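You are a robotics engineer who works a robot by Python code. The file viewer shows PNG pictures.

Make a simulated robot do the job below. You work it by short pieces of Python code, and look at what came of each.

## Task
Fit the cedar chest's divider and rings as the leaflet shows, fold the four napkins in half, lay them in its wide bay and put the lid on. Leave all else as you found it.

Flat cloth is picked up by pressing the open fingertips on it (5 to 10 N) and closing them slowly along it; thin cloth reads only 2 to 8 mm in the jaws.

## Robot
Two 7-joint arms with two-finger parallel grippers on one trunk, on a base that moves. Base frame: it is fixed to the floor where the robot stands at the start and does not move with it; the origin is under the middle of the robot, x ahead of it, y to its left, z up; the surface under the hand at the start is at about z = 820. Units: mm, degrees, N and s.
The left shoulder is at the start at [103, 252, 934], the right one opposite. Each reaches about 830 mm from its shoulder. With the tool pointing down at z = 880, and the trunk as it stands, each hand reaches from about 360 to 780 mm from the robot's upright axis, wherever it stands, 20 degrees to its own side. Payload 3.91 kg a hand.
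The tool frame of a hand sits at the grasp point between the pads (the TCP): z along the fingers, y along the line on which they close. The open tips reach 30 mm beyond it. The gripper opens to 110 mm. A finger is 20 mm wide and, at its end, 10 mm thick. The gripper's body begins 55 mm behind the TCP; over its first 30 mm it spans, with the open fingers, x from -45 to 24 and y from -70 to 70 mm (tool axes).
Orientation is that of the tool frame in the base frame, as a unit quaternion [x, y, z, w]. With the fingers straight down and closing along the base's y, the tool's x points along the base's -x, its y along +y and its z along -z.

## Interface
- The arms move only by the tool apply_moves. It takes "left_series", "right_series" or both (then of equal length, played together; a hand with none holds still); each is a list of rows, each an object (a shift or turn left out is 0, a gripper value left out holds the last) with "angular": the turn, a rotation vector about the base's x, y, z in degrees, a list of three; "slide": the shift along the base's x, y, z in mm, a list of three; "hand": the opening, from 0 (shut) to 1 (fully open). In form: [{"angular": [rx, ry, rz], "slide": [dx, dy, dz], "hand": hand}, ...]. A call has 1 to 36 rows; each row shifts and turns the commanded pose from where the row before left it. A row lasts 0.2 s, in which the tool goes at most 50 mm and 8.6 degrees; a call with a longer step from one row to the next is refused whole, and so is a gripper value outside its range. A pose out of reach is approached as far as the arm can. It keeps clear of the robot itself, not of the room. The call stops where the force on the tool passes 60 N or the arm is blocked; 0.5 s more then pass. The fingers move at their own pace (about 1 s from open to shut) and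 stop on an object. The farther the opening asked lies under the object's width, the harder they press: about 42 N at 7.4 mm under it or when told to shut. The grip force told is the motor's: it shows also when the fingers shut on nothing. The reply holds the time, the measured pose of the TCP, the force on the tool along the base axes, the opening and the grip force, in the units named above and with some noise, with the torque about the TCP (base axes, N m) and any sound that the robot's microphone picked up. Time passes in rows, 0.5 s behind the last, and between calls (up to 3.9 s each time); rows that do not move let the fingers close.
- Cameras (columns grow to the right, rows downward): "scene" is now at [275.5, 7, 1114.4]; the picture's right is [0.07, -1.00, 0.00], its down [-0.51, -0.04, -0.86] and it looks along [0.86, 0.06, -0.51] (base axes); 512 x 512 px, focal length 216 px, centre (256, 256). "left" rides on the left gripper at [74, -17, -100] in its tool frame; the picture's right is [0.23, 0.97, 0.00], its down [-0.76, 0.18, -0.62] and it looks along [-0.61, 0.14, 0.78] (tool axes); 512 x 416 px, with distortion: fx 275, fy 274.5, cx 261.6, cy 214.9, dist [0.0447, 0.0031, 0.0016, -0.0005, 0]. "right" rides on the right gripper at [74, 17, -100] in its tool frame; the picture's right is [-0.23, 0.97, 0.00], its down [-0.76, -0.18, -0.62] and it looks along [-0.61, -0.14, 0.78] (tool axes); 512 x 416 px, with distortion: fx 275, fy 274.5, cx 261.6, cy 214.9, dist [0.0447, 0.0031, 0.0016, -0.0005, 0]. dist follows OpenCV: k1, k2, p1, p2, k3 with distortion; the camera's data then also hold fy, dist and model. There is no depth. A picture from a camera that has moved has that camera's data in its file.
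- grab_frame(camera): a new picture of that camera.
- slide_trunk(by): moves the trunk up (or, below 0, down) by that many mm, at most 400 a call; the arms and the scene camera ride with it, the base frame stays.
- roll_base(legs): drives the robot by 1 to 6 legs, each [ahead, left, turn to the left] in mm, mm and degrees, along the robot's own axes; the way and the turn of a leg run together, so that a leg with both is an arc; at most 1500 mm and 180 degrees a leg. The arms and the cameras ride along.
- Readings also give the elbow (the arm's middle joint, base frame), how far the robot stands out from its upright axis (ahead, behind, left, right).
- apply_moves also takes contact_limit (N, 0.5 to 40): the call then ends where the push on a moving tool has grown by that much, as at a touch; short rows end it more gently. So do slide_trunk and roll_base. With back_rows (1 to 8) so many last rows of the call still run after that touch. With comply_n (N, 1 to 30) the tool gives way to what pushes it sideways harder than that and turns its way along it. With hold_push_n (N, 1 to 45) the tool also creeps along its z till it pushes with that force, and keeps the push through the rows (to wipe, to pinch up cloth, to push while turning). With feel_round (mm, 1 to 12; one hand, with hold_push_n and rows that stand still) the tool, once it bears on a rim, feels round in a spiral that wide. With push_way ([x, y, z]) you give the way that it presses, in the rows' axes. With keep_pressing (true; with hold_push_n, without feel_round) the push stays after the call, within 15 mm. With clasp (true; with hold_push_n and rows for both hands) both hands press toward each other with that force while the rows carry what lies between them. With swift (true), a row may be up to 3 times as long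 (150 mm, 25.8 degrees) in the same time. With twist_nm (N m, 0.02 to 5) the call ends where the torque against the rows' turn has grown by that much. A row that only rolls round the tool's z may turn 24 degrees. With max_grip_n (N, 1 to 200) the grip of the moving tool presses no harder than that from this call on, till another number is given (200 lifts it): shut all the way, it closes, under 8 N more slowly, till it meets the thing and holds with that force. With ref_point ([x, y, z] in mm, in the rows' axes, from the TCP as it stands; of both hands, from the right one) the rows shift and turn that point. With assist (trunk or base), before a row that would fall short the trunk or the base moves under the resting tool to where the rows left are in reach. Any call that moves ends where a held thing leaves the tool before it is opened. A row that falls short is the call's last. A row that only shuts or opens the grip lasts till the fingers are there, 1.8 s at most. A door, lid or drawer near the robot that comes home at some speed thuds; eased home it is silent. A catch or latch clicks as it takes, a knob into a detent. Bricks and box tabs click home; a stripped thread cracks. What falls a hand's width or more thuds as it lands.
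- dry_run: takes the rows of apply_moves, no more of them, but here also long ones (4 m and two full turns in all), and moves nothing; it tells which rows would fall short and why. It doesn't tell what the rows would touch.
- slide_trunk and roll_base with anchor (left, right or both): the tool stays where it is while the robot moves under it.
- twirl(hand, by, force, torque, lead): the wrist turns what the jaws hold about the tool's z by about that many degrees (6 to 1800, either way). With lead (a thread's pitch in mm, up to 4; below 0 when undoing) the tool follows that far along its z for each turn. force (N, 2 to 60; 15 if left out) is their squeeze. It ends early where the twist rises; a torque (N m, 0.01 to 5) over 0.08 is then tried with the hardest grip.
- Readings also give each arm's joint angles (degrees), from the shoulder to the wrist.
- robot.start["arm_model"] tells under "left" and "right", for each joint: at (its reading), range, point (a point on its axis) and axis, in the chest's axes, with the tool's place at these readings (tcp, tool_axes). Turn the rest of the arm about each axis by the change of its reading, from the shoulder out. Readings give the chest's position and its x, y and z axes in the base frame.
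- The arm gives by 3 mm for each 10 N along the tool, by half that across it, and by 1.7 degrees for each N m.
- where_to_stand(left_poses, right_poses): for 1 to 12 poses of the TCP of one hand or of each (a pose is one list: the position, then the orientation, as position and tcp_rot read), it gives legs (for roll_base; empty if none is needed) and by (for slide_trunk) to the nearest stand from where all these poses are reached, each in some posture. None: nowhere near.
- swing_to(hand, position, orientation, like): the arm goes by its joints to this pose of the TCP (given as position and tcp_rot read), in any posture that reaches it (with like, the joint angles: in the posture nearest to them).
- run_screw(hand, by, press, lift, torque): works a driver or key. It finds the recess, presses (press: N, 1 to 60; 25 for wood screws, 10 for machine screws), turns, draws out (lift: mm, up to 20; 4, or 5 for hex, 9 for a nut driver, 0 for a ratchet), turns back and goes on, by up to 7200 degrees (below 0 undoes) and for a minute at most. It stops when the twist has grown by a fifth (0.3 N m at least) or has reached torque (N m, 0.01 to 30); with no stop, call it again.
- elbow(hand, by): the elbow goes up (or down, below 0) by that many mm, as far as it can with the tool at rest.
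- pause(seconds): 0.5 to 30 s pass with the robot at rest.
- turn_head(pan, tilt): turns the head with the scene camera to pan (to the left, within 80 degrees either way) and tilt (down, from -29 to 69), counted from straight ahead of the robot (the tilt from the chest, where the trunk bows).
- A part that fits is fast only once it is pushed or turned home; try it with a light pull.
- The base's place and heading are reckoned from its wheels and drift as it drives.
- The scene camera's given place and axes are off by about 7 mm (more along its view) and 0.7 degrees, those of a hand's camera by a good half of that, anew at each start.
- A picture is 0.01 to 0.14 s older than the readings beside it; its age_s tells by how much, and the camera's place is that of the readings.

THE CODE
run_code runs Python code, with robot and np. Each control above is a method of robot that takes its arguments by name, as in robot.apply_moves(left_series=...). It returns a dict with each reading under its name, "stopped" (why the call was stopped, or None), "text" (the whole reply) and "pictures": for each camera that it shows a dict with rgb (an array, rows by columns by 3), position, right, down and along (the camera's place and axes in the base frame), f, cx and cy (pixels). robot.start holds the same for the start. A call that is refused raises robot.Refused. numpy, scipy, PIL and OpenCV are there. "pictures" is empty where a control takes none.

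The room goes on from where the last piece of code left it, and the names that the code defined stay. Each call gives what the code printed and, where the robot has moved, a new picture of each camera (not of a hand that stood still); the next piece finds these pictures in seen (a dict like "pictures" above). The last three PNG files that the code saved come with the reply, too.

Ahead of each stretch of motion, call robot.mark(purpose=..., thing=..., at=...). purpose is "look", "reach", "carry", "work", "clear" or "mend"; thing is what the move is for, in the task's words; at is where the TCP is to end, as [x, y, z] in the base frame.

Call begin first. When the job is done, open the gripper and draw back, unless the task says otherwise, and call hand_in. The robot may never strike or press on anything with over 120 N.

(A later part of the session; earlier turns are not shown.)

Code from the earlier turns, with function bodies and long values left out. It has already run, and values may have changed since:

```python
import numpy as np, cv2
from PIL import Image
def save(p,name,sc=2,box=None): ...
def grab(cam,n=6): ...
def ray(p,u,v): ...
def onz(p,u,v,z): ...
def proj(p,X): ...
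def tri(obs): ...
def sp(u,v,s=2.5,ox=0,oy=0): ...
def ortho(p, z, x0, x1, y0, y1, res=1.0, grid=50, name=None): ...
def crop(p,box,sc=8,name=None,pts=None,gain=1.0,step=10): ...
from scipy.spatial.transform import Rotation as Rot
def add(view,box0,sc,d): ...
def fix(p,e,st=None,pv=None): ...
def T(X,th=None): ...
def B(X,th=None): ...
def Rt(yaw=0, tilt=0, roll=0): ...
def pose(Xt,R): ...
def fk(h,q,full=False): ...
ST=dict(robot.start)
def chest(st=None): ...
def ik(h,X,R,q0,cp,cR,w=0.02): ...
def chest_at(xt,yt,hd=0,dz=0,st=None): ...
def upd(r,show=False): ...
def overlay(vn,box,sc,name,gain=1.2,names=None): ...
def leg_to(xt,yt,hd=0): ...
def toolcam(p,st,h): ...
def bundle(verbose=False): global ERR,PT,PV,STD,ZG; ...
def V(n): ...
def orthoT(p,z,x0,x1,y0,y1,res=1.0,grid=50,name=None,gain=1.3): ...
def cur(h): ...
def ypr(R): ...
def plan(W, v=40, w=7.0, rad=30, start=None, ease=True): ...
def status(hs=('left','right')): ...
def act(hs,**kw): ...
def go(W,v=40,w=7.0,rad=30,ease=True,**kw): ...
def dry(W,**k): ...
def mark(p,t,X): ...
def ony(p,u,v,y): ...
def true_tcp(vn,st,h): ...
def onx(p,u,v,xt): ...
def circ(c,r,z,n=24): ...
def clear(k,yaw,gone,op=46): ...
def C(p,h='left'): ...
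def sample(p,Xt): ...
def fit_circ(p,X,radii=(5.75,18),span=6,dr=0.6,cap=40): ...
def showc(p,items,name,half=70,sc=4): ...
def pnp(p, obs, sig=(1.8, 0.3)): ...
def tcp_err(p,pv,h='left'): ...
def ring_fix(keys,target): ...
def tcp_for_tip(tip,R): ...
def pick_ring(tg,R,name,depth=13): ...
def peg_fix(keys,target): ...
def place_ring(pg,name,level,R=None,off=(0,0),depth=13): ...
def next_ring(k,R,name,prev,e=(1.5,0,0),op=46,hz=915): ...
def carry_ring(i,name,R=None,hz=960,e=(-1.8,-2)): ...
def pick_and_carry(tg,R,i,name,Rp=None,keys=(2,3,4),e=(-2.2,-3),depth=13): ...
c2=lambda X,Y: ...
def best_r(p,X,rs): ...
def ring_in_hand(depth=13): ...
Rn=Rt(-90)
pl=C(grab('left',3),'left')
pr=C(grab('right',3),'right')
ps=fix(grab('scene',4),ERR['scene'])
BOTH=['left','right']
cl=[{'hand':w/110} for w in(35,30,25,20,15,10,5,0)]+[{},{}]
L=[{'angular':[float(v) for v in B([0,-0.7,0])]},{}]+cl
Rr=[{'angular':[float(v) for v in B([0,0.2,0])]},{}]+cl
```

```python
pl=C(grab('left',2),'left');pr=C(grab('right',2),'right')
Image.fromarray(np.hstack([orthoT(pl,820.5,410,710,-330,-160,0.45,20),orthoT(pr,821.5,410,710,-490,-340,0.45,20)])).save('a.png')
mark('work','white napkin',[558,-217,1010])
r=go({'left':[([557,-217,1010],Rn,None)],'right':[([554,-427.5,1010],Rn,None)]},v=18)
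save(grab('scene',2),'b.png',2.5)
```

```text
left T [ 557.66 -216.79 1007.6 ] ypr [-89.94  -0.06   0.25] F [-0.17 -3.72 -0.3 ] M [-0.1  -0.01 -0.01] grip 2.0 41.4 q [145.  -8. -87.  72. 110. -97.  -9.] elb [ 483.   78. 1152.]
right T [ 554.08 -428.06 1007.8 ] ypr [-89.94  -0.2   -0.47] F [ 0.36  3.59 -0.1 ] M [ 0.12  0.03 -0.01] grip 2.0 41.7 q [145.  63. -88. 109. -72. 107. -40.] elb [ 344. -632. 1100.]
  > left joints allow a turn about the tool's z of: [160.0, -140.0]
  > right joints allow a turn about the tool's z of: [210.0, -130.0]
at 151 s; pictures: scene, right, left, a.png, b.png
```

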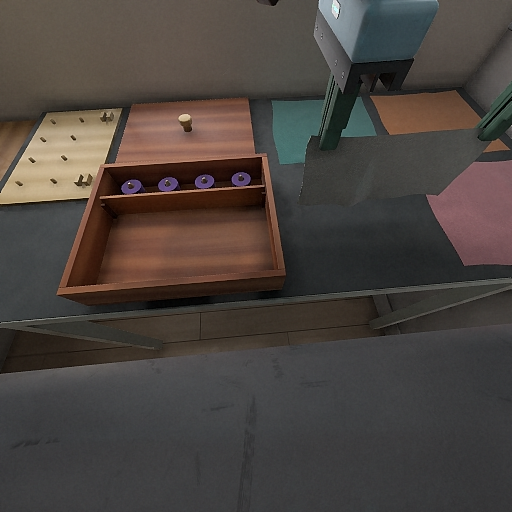

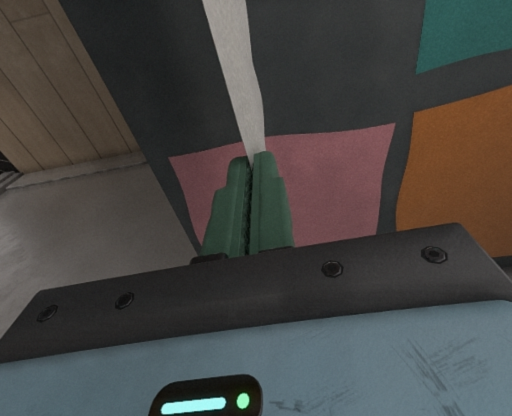

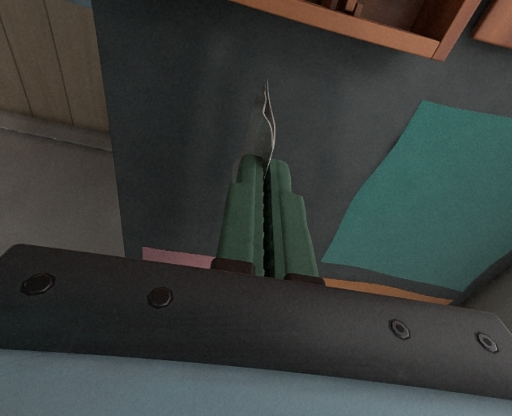

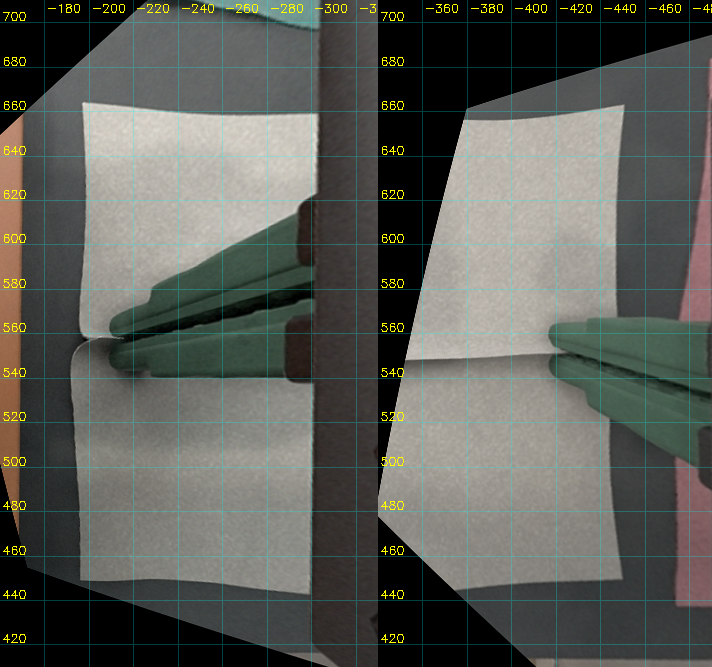

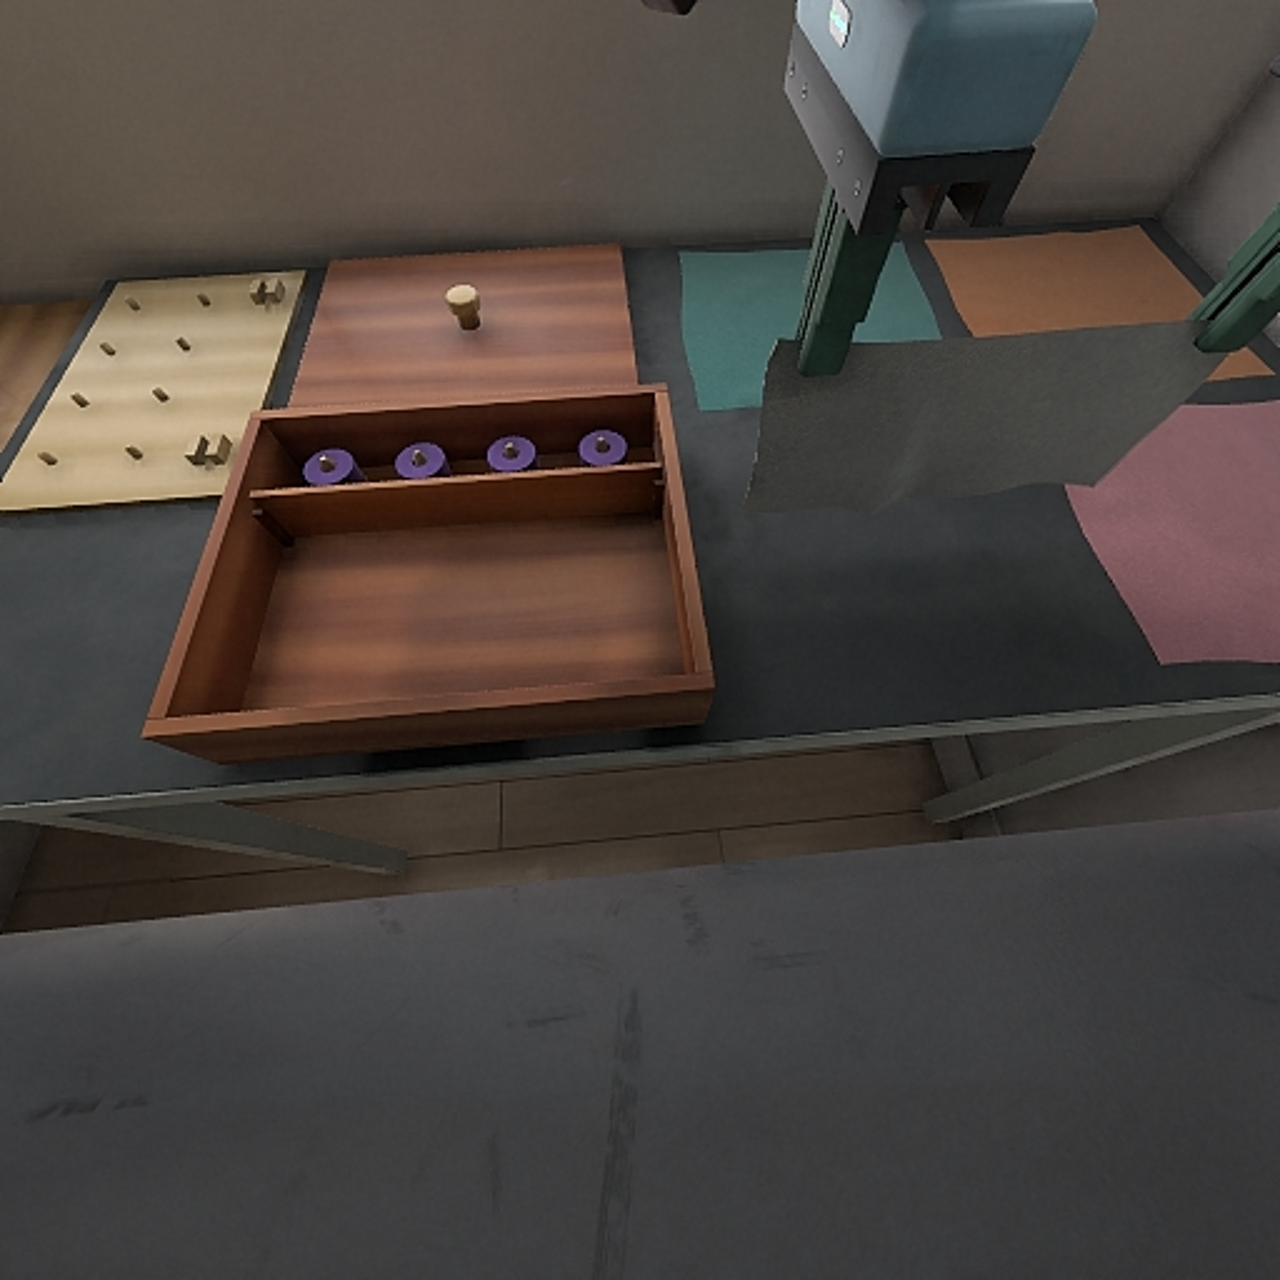

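```python
def pair(xm,ym,z,R=None,sep=207,dx=(1.5,-1.5),op=None,tip=False,yaw=0):
    R=Rn if R is None else R;u=np.array([-np.sin(np.radians(yaw)),np.cos(np.radians(yaw)),0]);c=np.array([xm,ym,z],float);out={}
    for h,s,d in(('left',1,dx[0]),('right',-1,dx[1])):
        X=c+s*u*sep/2+[d,0,0];out[h]=(tcp_for_tip(X,R) if tip else X,R,op)
    return out
def seq(*ps): return {h:[p[h] for p in ps] for h in BOTH}
def lean(a): return Rot.from_rotvec(B([0,a,0]),degrees=True)*Rn
W=seq(pair(550,-305,1040),pair(456,-2,1040),pair(451,-2,1020))
Wl=seq(pair(449,-2,945,tip=True),pair(470,-2,927,lean(3),tip=True),pair(560,-2,834,lean(15),tip=True))
a=plan(W,v=[20,30,12],rad=[20,15]);b=plan(Wl,v=15,start={h:W[h][-1][:2] for h in BOTH})
print(robot.dry_run(**a)['text'],len(a['left_series']),len(b['left_series']))
big={h+'_series':[] for h in BOTH}
Wall={h:W[h]+Wl[h] for h in BOTH};print(robot.dry_run(**plan(Wall,v=40))['text'])
```

```text
left hand would fall short: row 10, 11, 12, 13 (row 10: the arm would meet the robot's body; short by 30.0 mm and 0.0 degrees; another posture of the arm reaches the last pose; with assist the robot looks for a place from which the rows are in reach)
right hand would fall short: row 11, 12, 13 (row 11: the arm would meet the robot's body; short by 16.0 mm and 0.0 degrees; the last pose is in reach with the trunk moved by 150.0 mm; with assist the robot looks for a place from which the rows are in reach) 15 15
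left hand would fall short: row 7, 8, 9 (row 7: the arm would meet the robot's body; short by 13.0 mm and 0.0 degrees; another posture of the arm reaches the last pose; with assist the robot looks for a place from which the rows are in reach)
right hand would fall short: row 8, 9 (row 8: the arm would meet the robot's body; short by 10.0 mm and 0.0 degrees; the last pose is in reach with the trunk moved by 100.0 mm; with assist the robot looks for a place from which the rows are in reach)
at 151 s; pictures: scene
```

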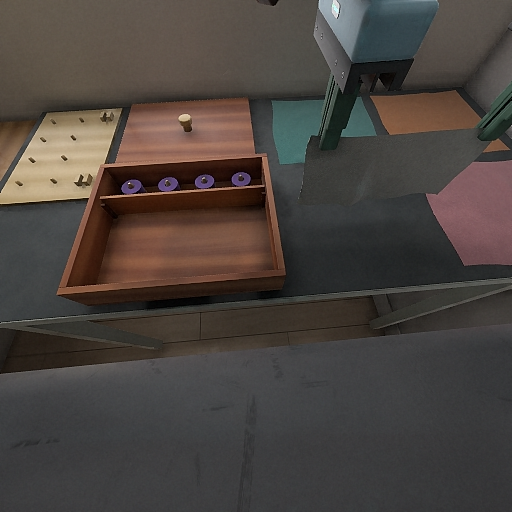

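```python
WA=seq(pair(558,-305,1040),pair(586,-2,1040),pair(588,-2,1020))
for ln in(0,10,15):
    Wl=seq(pair(589,-2,945,tip=True),pair(568,-2,927,lean(-ln/5),tip=True),pair(478,-2,834,lean(-ln),tip=True),pair(470,-2,900,lean(-ln),tip=True))
    print('A',ln,robot.dry_run(**plan({h:WA[h]+Wl[h] for h in BOTH},v=35))['text'])
WB=seq(pair(555,-305,1040),pair(545,-2,1040),pair(451,-2,985))
Wl=seq(pair(449,-2,945,tip=True),pair(470,-2,927,lean(3),tip=True),pair(560,-2,834,lean(15),tip=True))
print('B',robot.dry_run(**plan({h:WB[h]+Wl[h] for h in BOTH},v=35))['text'])
```

```text
A 0 every row is in reach
A 10 every row is in reach
A 15 left hand would fall short: row 17 (row 17: joint 4 at its end (1 is at the shoulder); short by 4.0 mm and 0.0 degrees; the last pose is in reach with the trunk moved by -50.0 mm; with assist the robot looks for a place from which the rows are in reach)
B every row is in reach
at 151 s; pictures: scene
```

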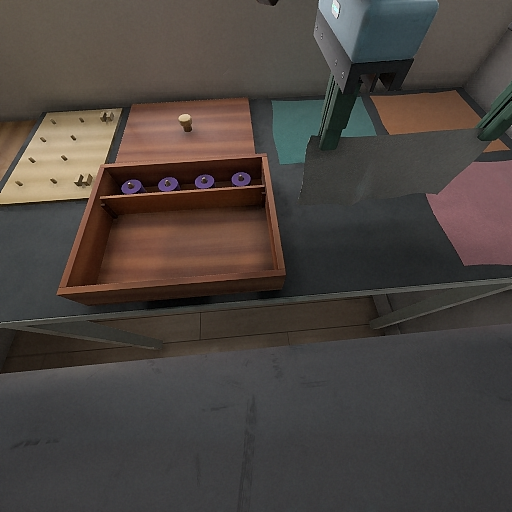

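```python
mark('carry','white napkin',[588,101,1015])
WA=seq(pair(558,-305,1040),pair(586,-2,1040),pair(588,-2,1012))
r=go(WA,v=[18,26,12],rad=[20,15])
save(grab('scene',2),'b.png',2.5)
```

```text
left T [ 590.08  101.52 1010.5 ] ypr [-89.94  -0.42  -0.21] F [-0.11 -0.69 -0.1 ] M [ 0.04 -0.02 -0.01] grip 2.0 41.2 q [ 142.   42.  -85.  103.  108. -104.  -26.] elb [ 435.  353. 1121.]
right T [ 587.01 -105.78 1010.8 ] ypr [-90.59   0.5    0.13] F [ 0.21  0.68 -0.2 ] M [-0.03  0.04  0.  ] grip 2.0 41.8 q [144.  12. -88.  87. -70.  98. -13.] elb [ 488. -393. 1152.]
  > left joints allow a turn about the tool's z of: [140.0, -200.0]
  > right joints allow a turn about the tool's z of: [200.0, -160.0]
at 155 s; pictures: scene, right, left, b.png
```

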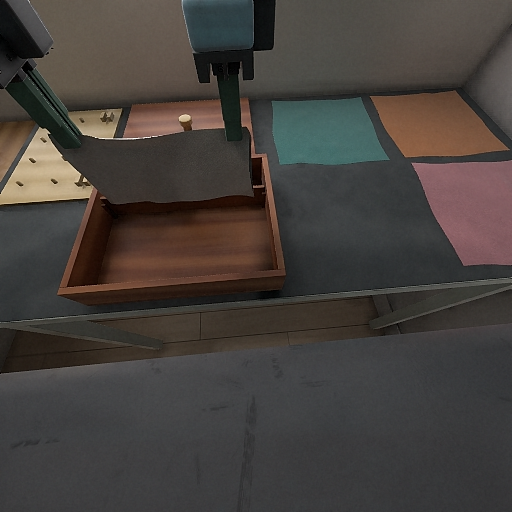

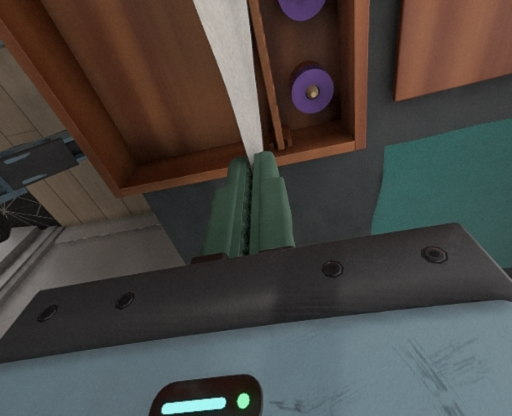

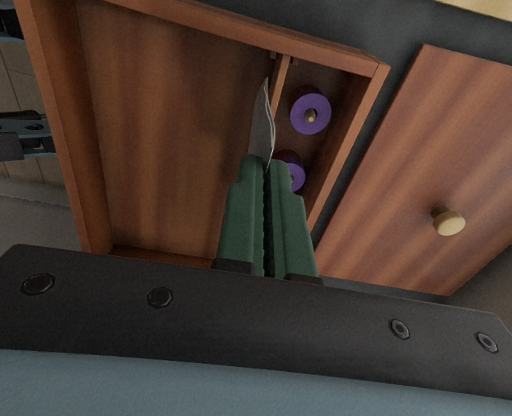

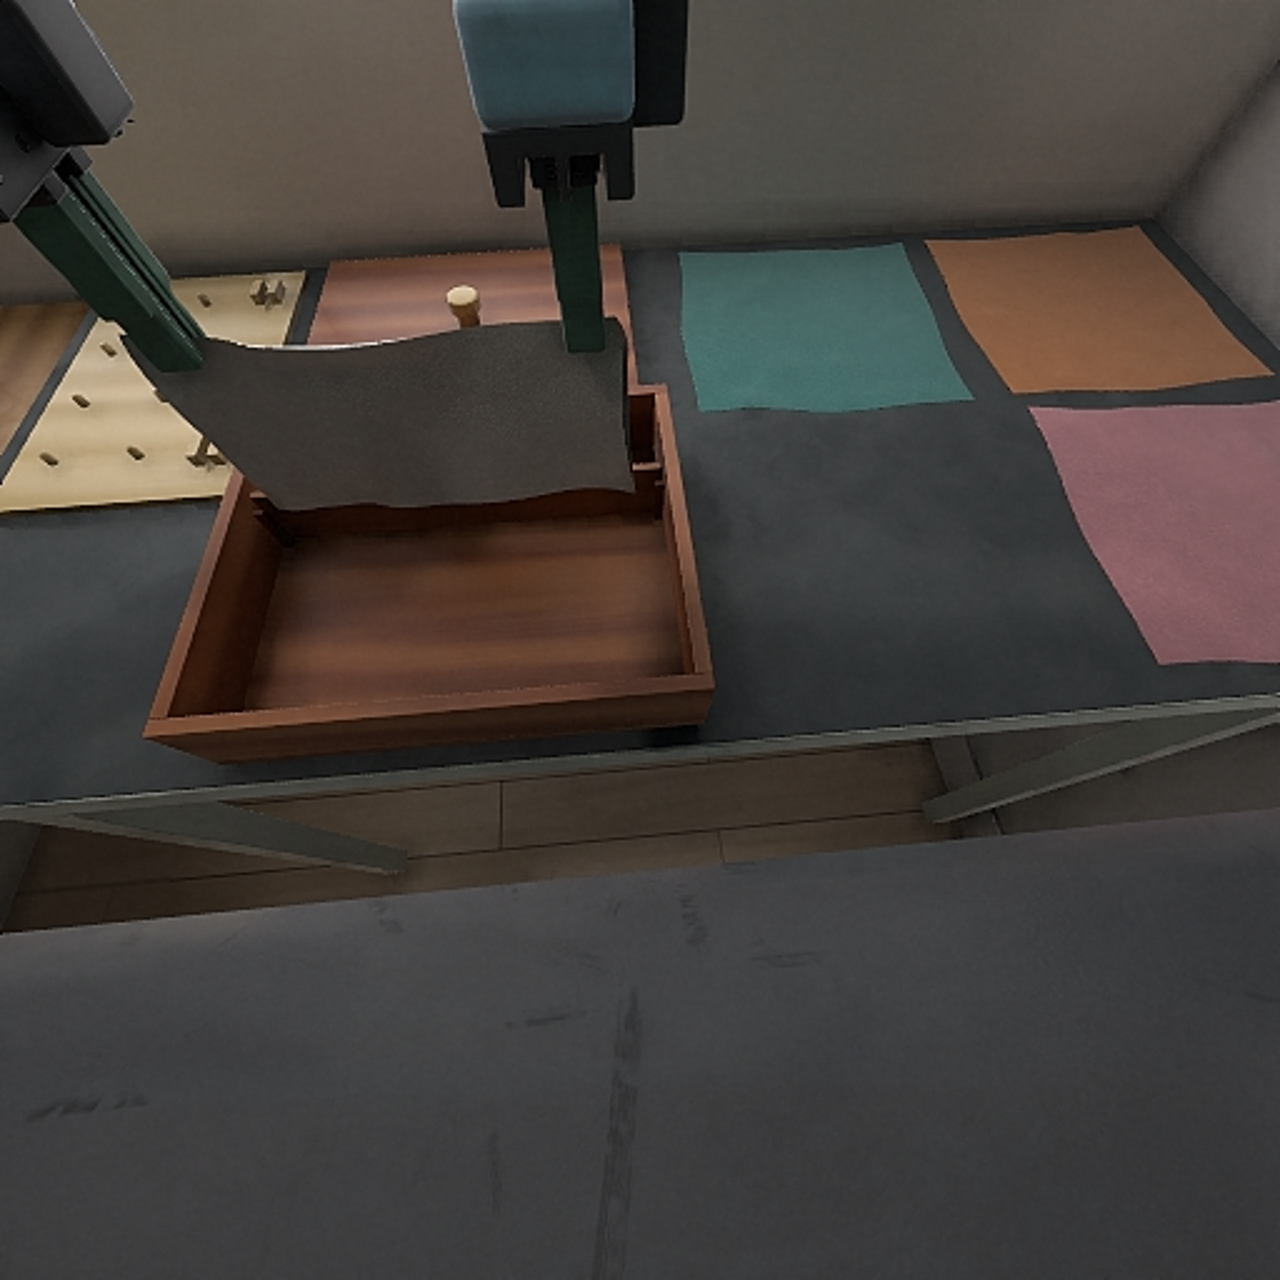

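```python
ps=fix(grab('scene',2),ERR['scene']);print([onx(ps,*sp(*q),586) for q in[(277,509),(634,492),(450,506),(120,335),(618,318)]])
RB=C(grab('right',4),'right');LB=C(grab('left',4),'left')
crop(RB,(0,60,170,300),5,'a.png',gain=2.0);crop(LB,(0,0,110,250),5,'b.png',gain=2.4);
```

```text
[array([586.  , 119.56, 870.45]), array([ 586.  , -126.85,  860.02]), array([586.  ,   4.68, 860.23]), array([586.  , 118.47, 995.71]), array([ 586.  , -121.29,  987.87])]
at 155 s; pictures: a.png, b.png
```

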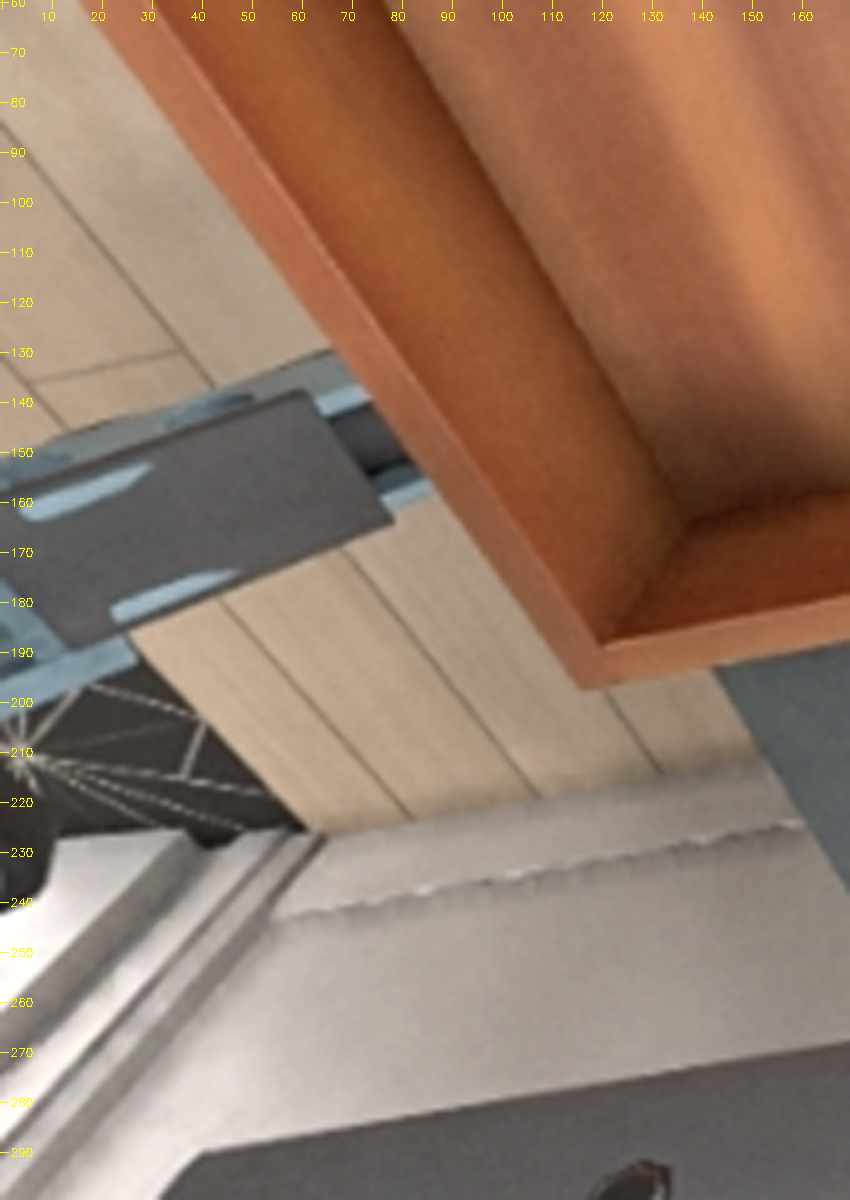

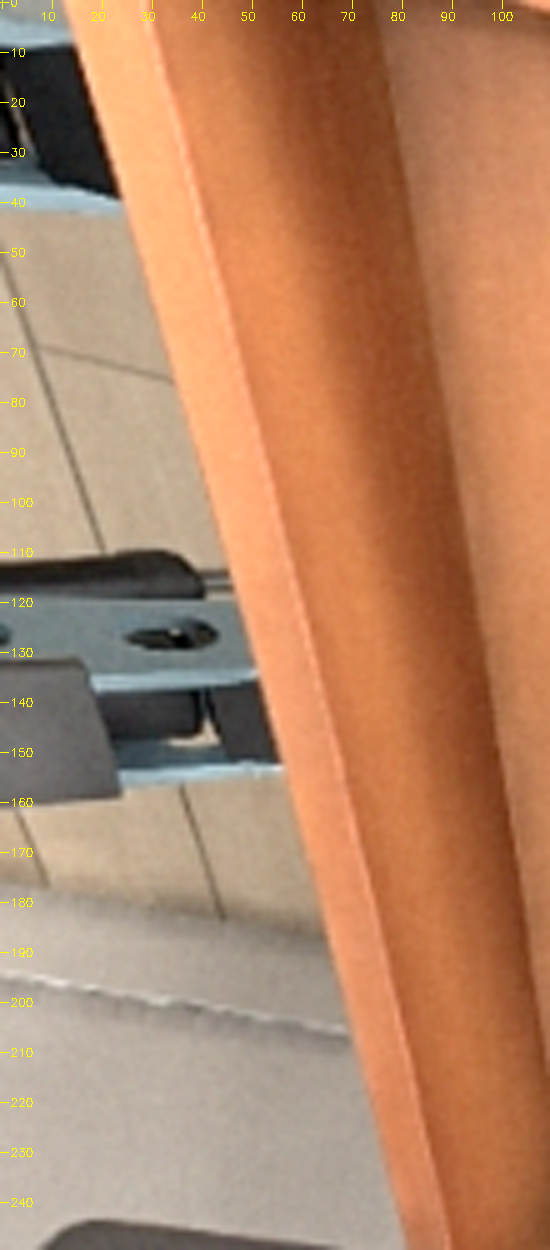

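```python
for a_,b_ in(((307,388),(85,660)),((394,522),(122,797))):
    X,res=tri([(RB,*sp(*a_,5,0,60)),(LB,*sp(*b_,5,0,0))]);print('cover',T(X)-np.r_[T(ST['robot x, y, heading'][:2]),0],res)
print('door frame',T(onz(RB,*sp(322,838,5,0,60),0)))
S=209.5
Wl=seq(pair(589,-2,951,sep=S,tip=True),pair(566,-2,931,lean(-2),sep=S,tip=True),pair(478,-2,834,lean(-12),sep=S,tip=True))
mark('carry','white napkin',Wl['left'][-1][0])
r=go(Wl,v=13,rad=[10,12])
```

```text
cover [ 17.02 -87.79 513.39] [array([-0.7,  0.4]), array([ 1. , -0.1])]
cover [  14.75 -152.87  517.94] [array([-0.4,  0.2]), array([ 0.6, -0.1])]
door frame [-626.17 -751.92    0.  ]
left T [472.74 101.9  864.  ] ypr [-90.18   0.4   11.69] F [ 0.01 -2.53  0.7 ] M [-0.05  0.01 -0.01] grip 2.0 42.5 q [130.  55. -92. 143.  82. -88.  -2.] elb [ 396.  410. 1054.]
right T [ 469.67 -107.33  863.1 ] ypr [-89.54  -0.18  11.74] F [0.24 2.19 0.  ] M [0.11 0.03 0.01] grip 2.0 42.5 q [138.  14. -99. 125. -93.  81.  20.] elb [ 499. -403. 1112.]
  > left joints allow a turn about the tool's z of: [170.0, -170.0]
  > right joints allow a turn about the tool's z of: [150.0, -190.0]
at 159 s; pictures: scene, right, left
```

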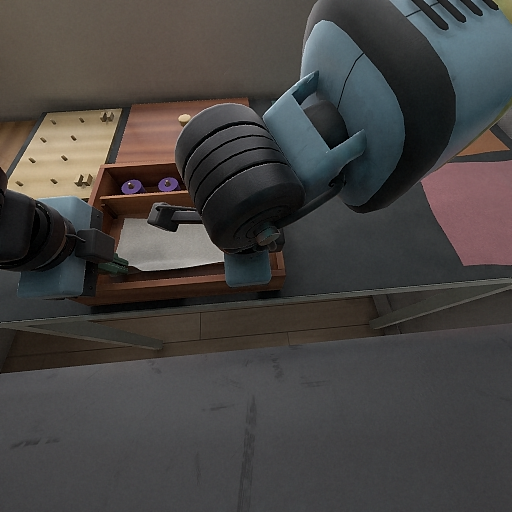

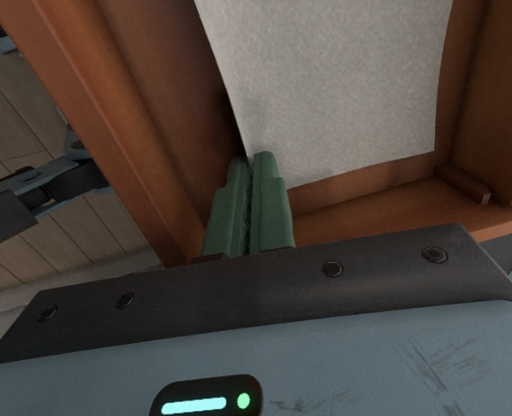

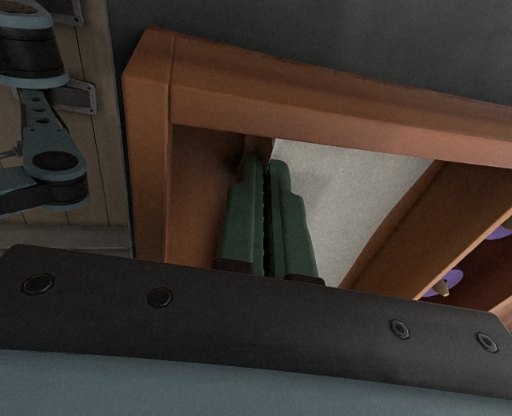

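```python
def release(name,ln=-12):
    xl,Rl=cur('left');xr,Rr=cur('right');ax=-T(lean(ln).apply([0,0,1]))
    mark('clear',name,xl+[15,0,85])
    act(BOTH,left_series=[{'hand':20/110}],right_series=[{'hand':20/110}])
    W={h:[(x+ax*28,R,None),(x+[15,0,85],lean(-3),None)] for h,x,R in(('left',xl,Rl),('right',xr,Rr))}
    return go(W,v=[12,25],rad=10)
r=release('white napkin')
```

```text
left T [473.18 103.45 863.9 ] ypr [-89.6    0.34  12.19] F [-0.24 -0.27 -0.1 ] M [ 0.04 -0.03  0.  ] grip 19.9 0.1 q [130.  55. -92. 144.  82. -88.  -1.] elb [ 394.  411. 1053.]
right T [ 469.43 -107.59  863.  ] ypr [-89.63  -0.19  11.74] F [ 0.18 -0.13 -0.2 ] M [0.02 0.02 0.01] grip 19.9 0.1 q [138.  14. -99. 125. -93.  81.  20.] elb [ 499. -403. 1112.]
  > left_mean force: [0.07, -1.06, 0.15]
  > right_mean force: [0.05, 0.7, -0.18]
  > left joints allow a turn about the tool's z of: [170.0, -170.0]
  > right joints allow a turn about the tool's z of: [150.0, -190.0]
left T [488.31 101.19 948.7 ] ypr [-90.42  -0.37   2.71] F [-0.13 -0.18  0.  ] M [ 0.03 -0.01  0.  ] grip 19.9 0.0 q [139.  52. -85. 131. 105. -96. -10.] elb [ 403.  397. 1095.]
right T [ 485.67 -107.29  948.6 ] ypr [-90.17  -0.07   3.42] F [ 0.16  0.38 -0.1 ] M [-0.06  0.02 -0.01] grip 19.9 0.0 q [143.  16. -90. 115. -74.  88.   8.] elb [ 487. -416. 1144.]
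  > left joints allow a turn about the tool's z of: [160.0, -190.0]
  > right joints allow a turn about the tool's z of: [170.0, -180.0]
at 161 s; pictures: scene, right, left
```

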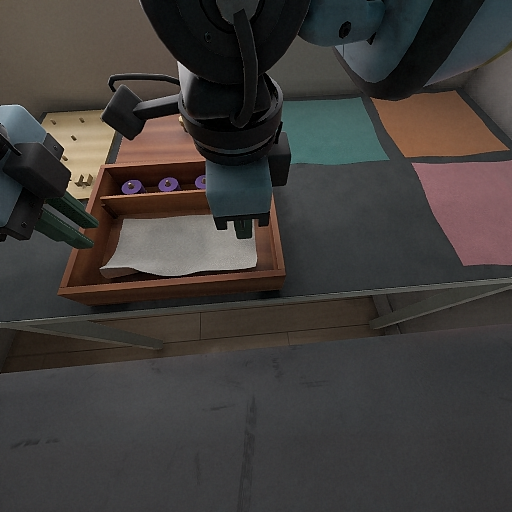

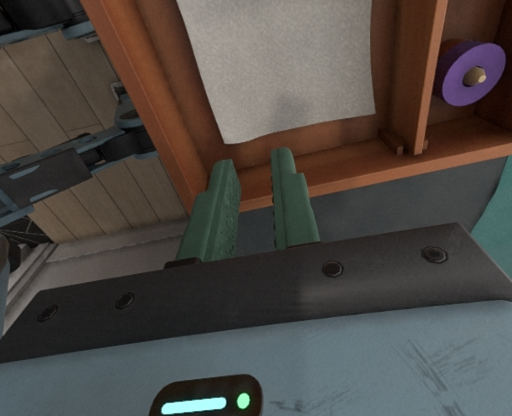

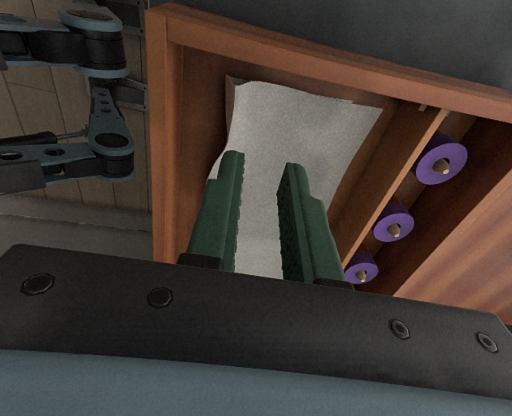

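```python
ps=fix(grab('scene',5),ERR['scene']);pl=C(grab('left',4),'left');pr=C(grab('right',4),'right')
crop(ps,(85,195,285,295),7,'a.png',gain=1.6);crop(pl,(190,50,410,230),6,'b.png',gain=1.6)
Image.fromarray(np.hstack([orthoT(pl,828,430,610,-20,150,0.3,20),orthoT(pr,828,430,610,-160,-20,0.3,20)])).save('c.png')
```

```text
at 161 s; pictures: a.png, b.png, c.png
```

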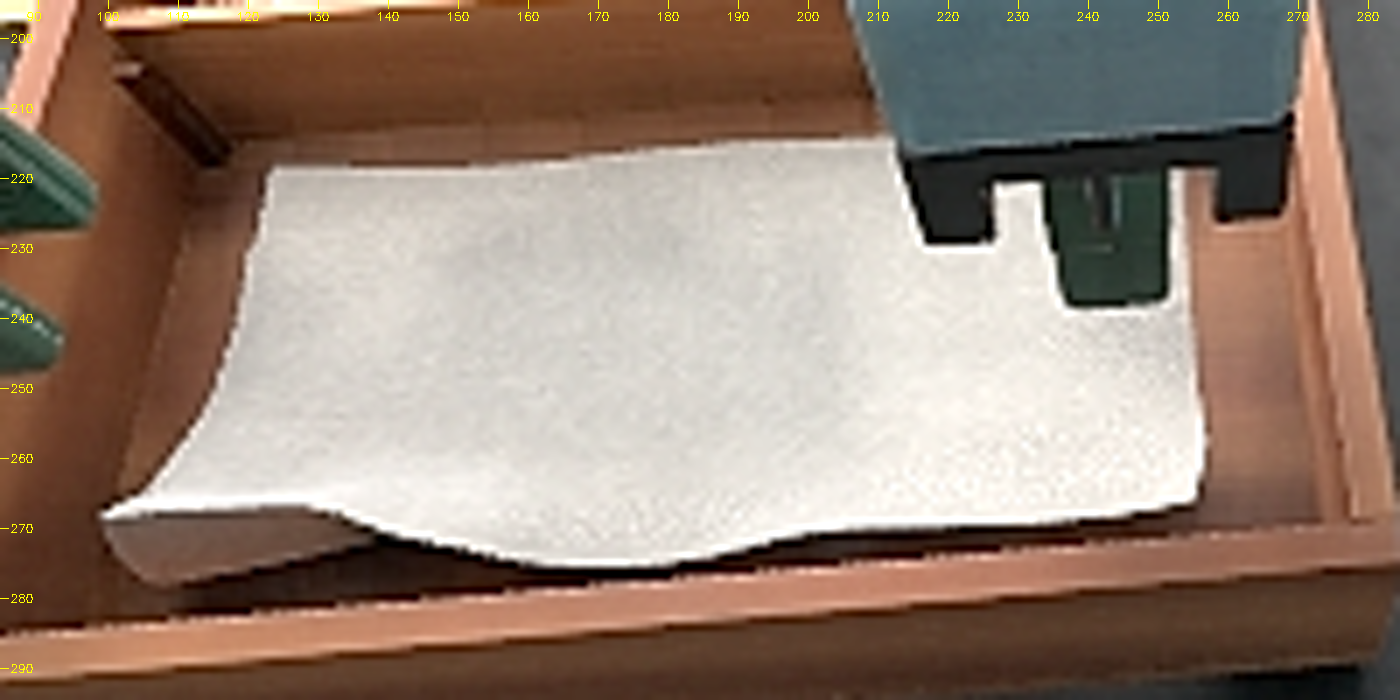

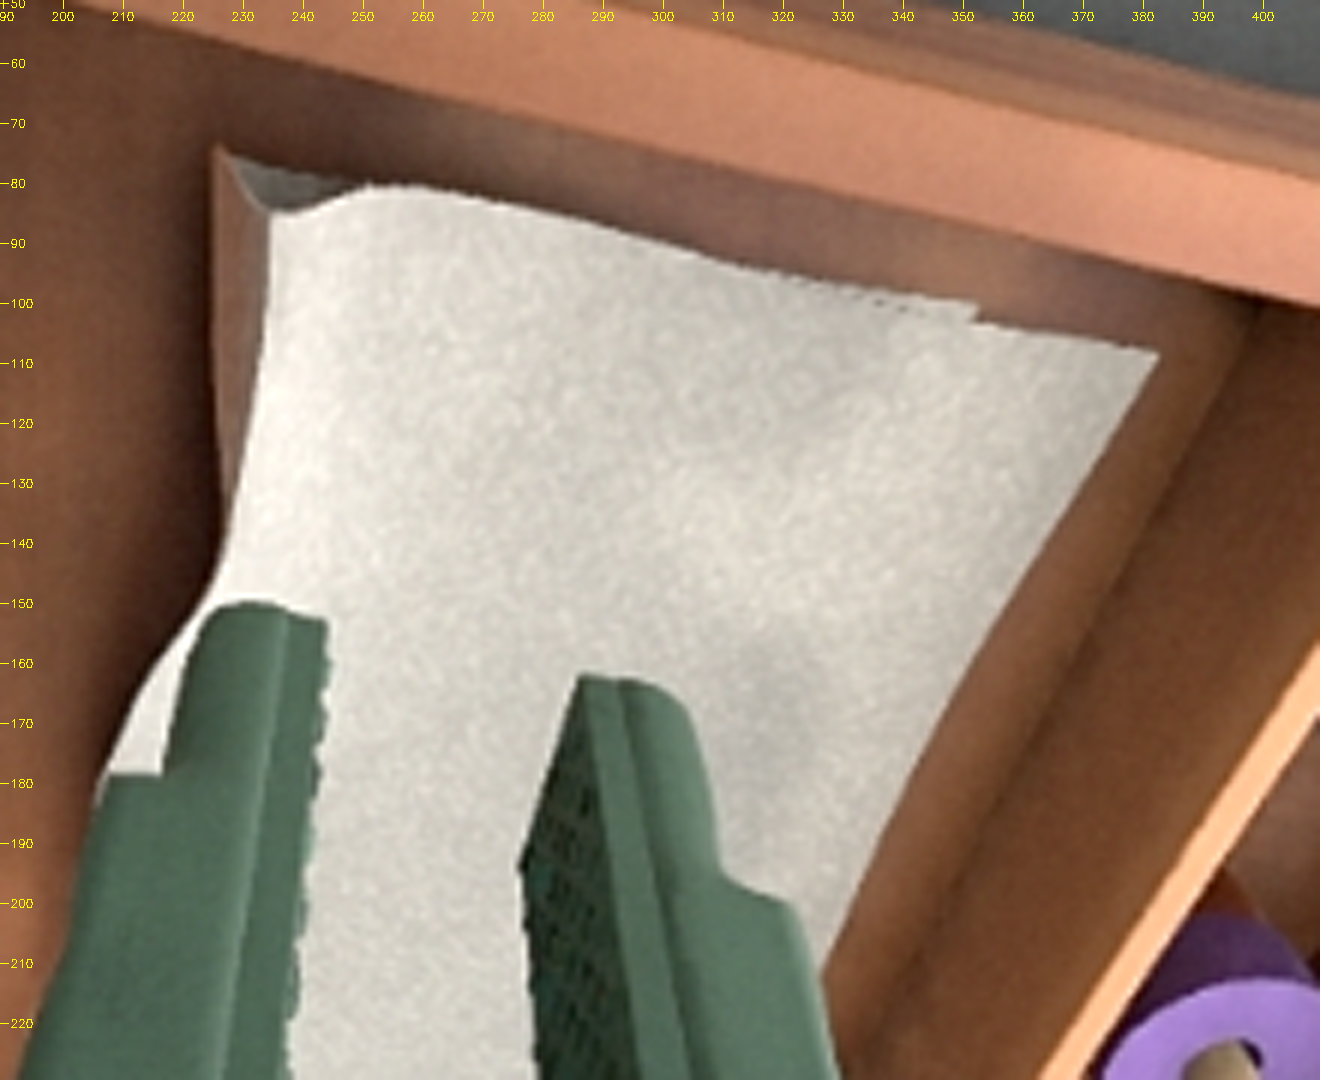

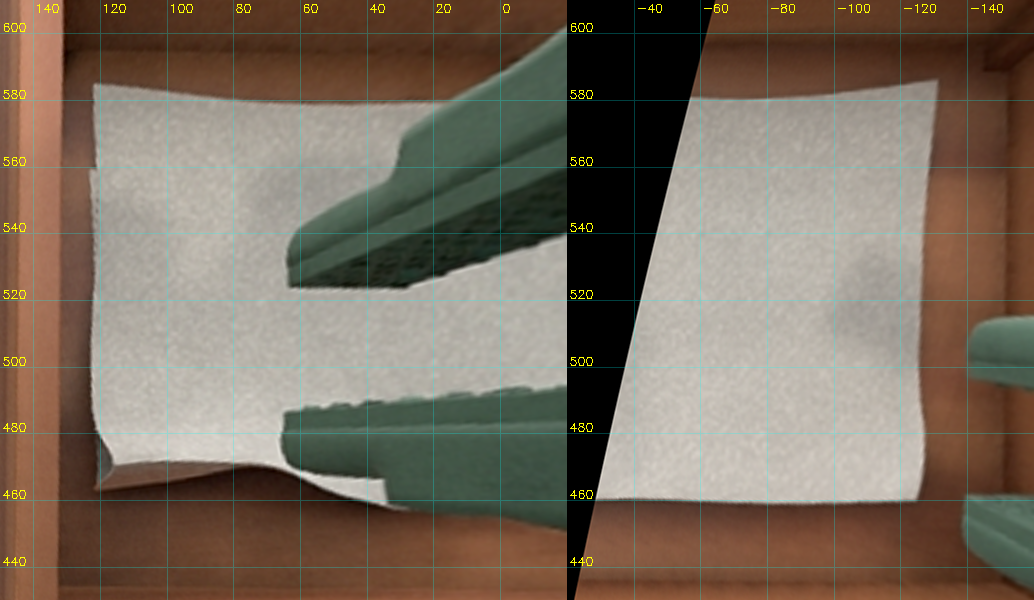

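```python
pl=C(grab('left',12),'left');ps=fix(grab('scene',12),ERR['scene'])
crop(pl,(290,80,400,130),12,'a.png',gain=1.3);crop(ps,(95,210,150,285),14,'b.png',gain=1.3)
for n,a_,b_ in(('top',(268,210),(103,516)),('foot',(218,146),(155,588)),('corner',(1160,354),(272,168))):
    X,res=tri([(pl,*sp(*a_,6,190,50)),(ps,*sp(*b_,7,85,195))]);print(n,T(X),res)
```

```text
top [470.55 122.81 854.27] [array([0.9, 0.7]), array([-0.2,  0.4])]
foot [463.16 123.   832.  ] [array([-0.6, -0.5]), array([ 0.2, -0.3])]
corner [586.06 121.67 826.77] [array([0.3, 0.2]), array([-0. ,  0.1])]
at 161 s; pictures: a.png, b.png
```

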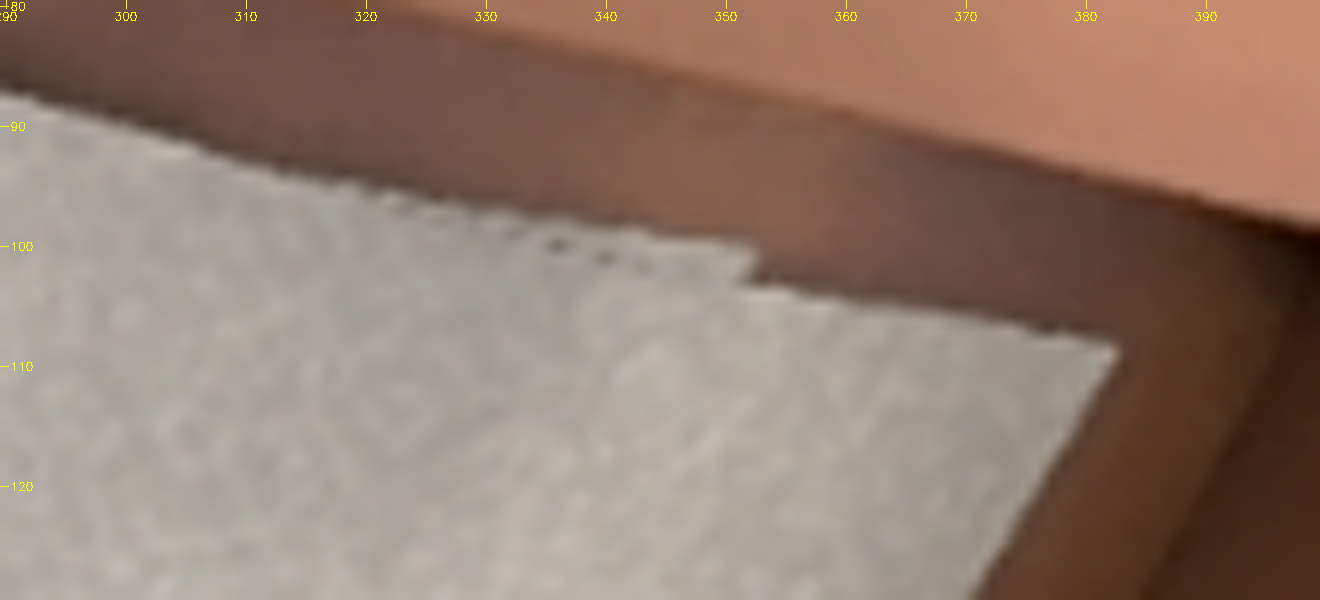

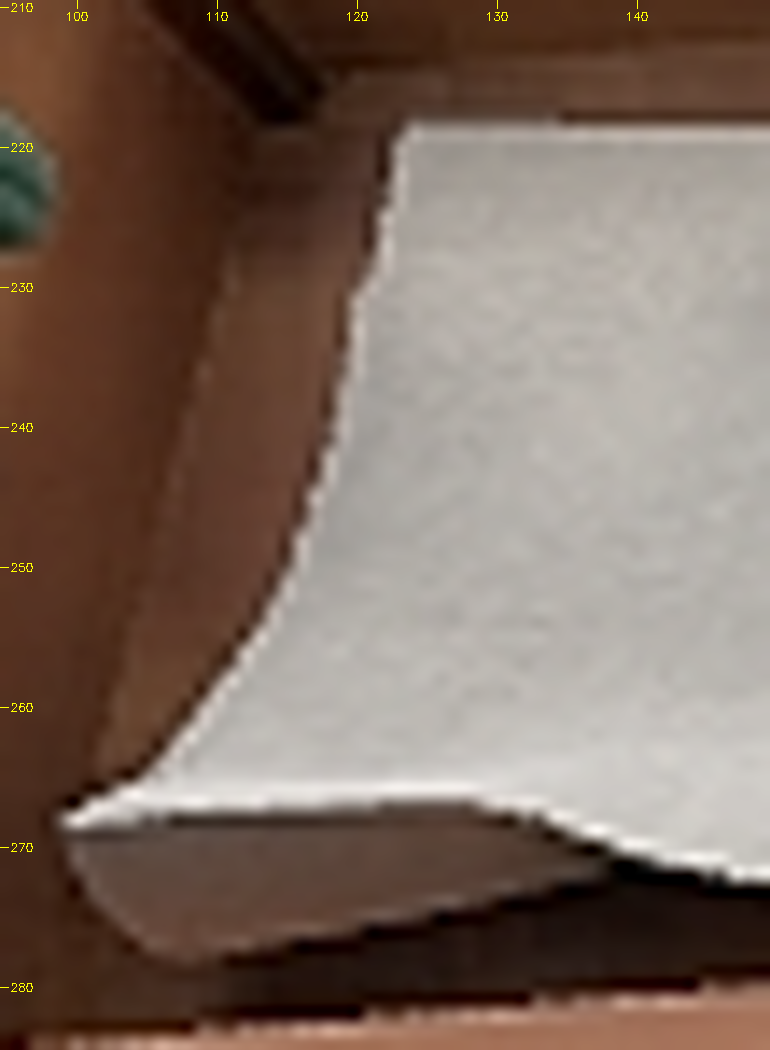

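```python
mark('mend','white napkin',[463.5,113,866])
go({'left':[([500,113,895],Rn,None),([500,113,867],Rn,None)]},v=[22,12],rad=12)
r=go({'left':[([463.5,113,866],Rn,None)]},v=5,ease=False,contact_limit=4)
```

```text
left T [498.96 112.99 867.1 ] ypr [-89.94   0.01   0.16] F [ 0.07 -0.21  0.1 ] M [ 0.03 -0.    0.  ] grip 19.9 0.1 q [130.  54. -92. 131.  94. -90. -13.] elb [ 400.  405. 1055.]
  > left joints allow a turn about the tool's z of: [160.0, -180.0]
left T [463.89 112.69 866.1 ] ypr [-89.94   0.03   0.32] F [-0.24 -0.27  0.1 ] M [ 0.04 -0.04  0.  ] grip 19.9 0.0 q [130.  56. -91. 138.  95. -90.  -8.] elb [ 391.  413. 1054.]
  > left joints allow a turn about the tool's z of: [160.0, -180.0]
at 165 s; pictures: scene, left
```

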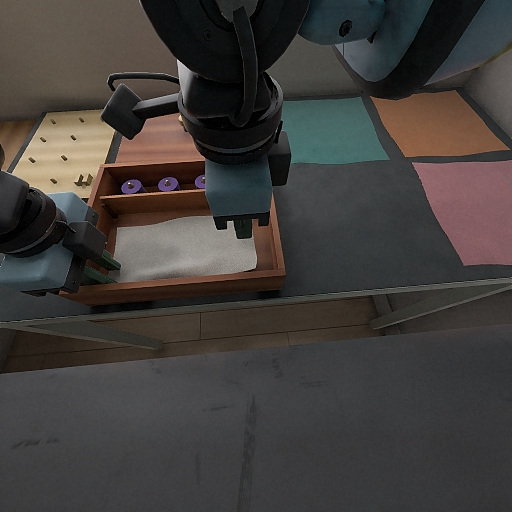

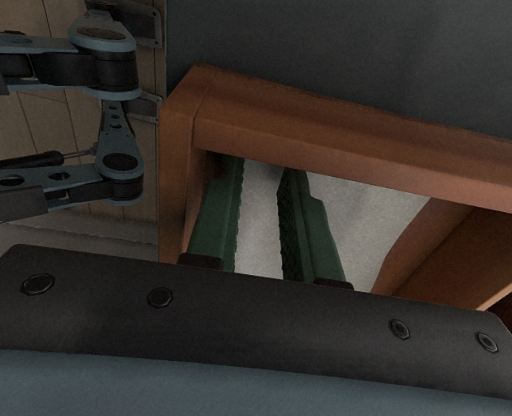

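```python
mark('clear','white napkin',[490,103,950])
go({'left':[([466,113,890],Rn,None),([490,103,950],Rn,None)]},v=[14,25],rad=12)
ps=fix(grab('scene',5),ERR['scene']);pl=C(grab('left',5),'left')
crop(ps,(85,195,285,295),7,'a.png',gain=1.6);crop(pl,(180,50,410,230),6,'b.png',gain=1.6)
orthoT(pl,828,420,610,-20,150,0.3,20,'c.png');
```

```text
left T [489.44 103.24 950.5 ] ypr [-89.94  -0.01  -0.16] F [-0.36 -0.35 -0.1 ] M [ 0.05 -0.05  0.  ] grip 19.9 0.1 q [139.  52. -86. 129. 108. -96. -11.] elb [ 403.  396. 1097.]
  > left joints allow a turn about the tool's z of: [160.0, -190.0]
at 167 s; pictures: scene, left, a.png, b.png, c.png
```

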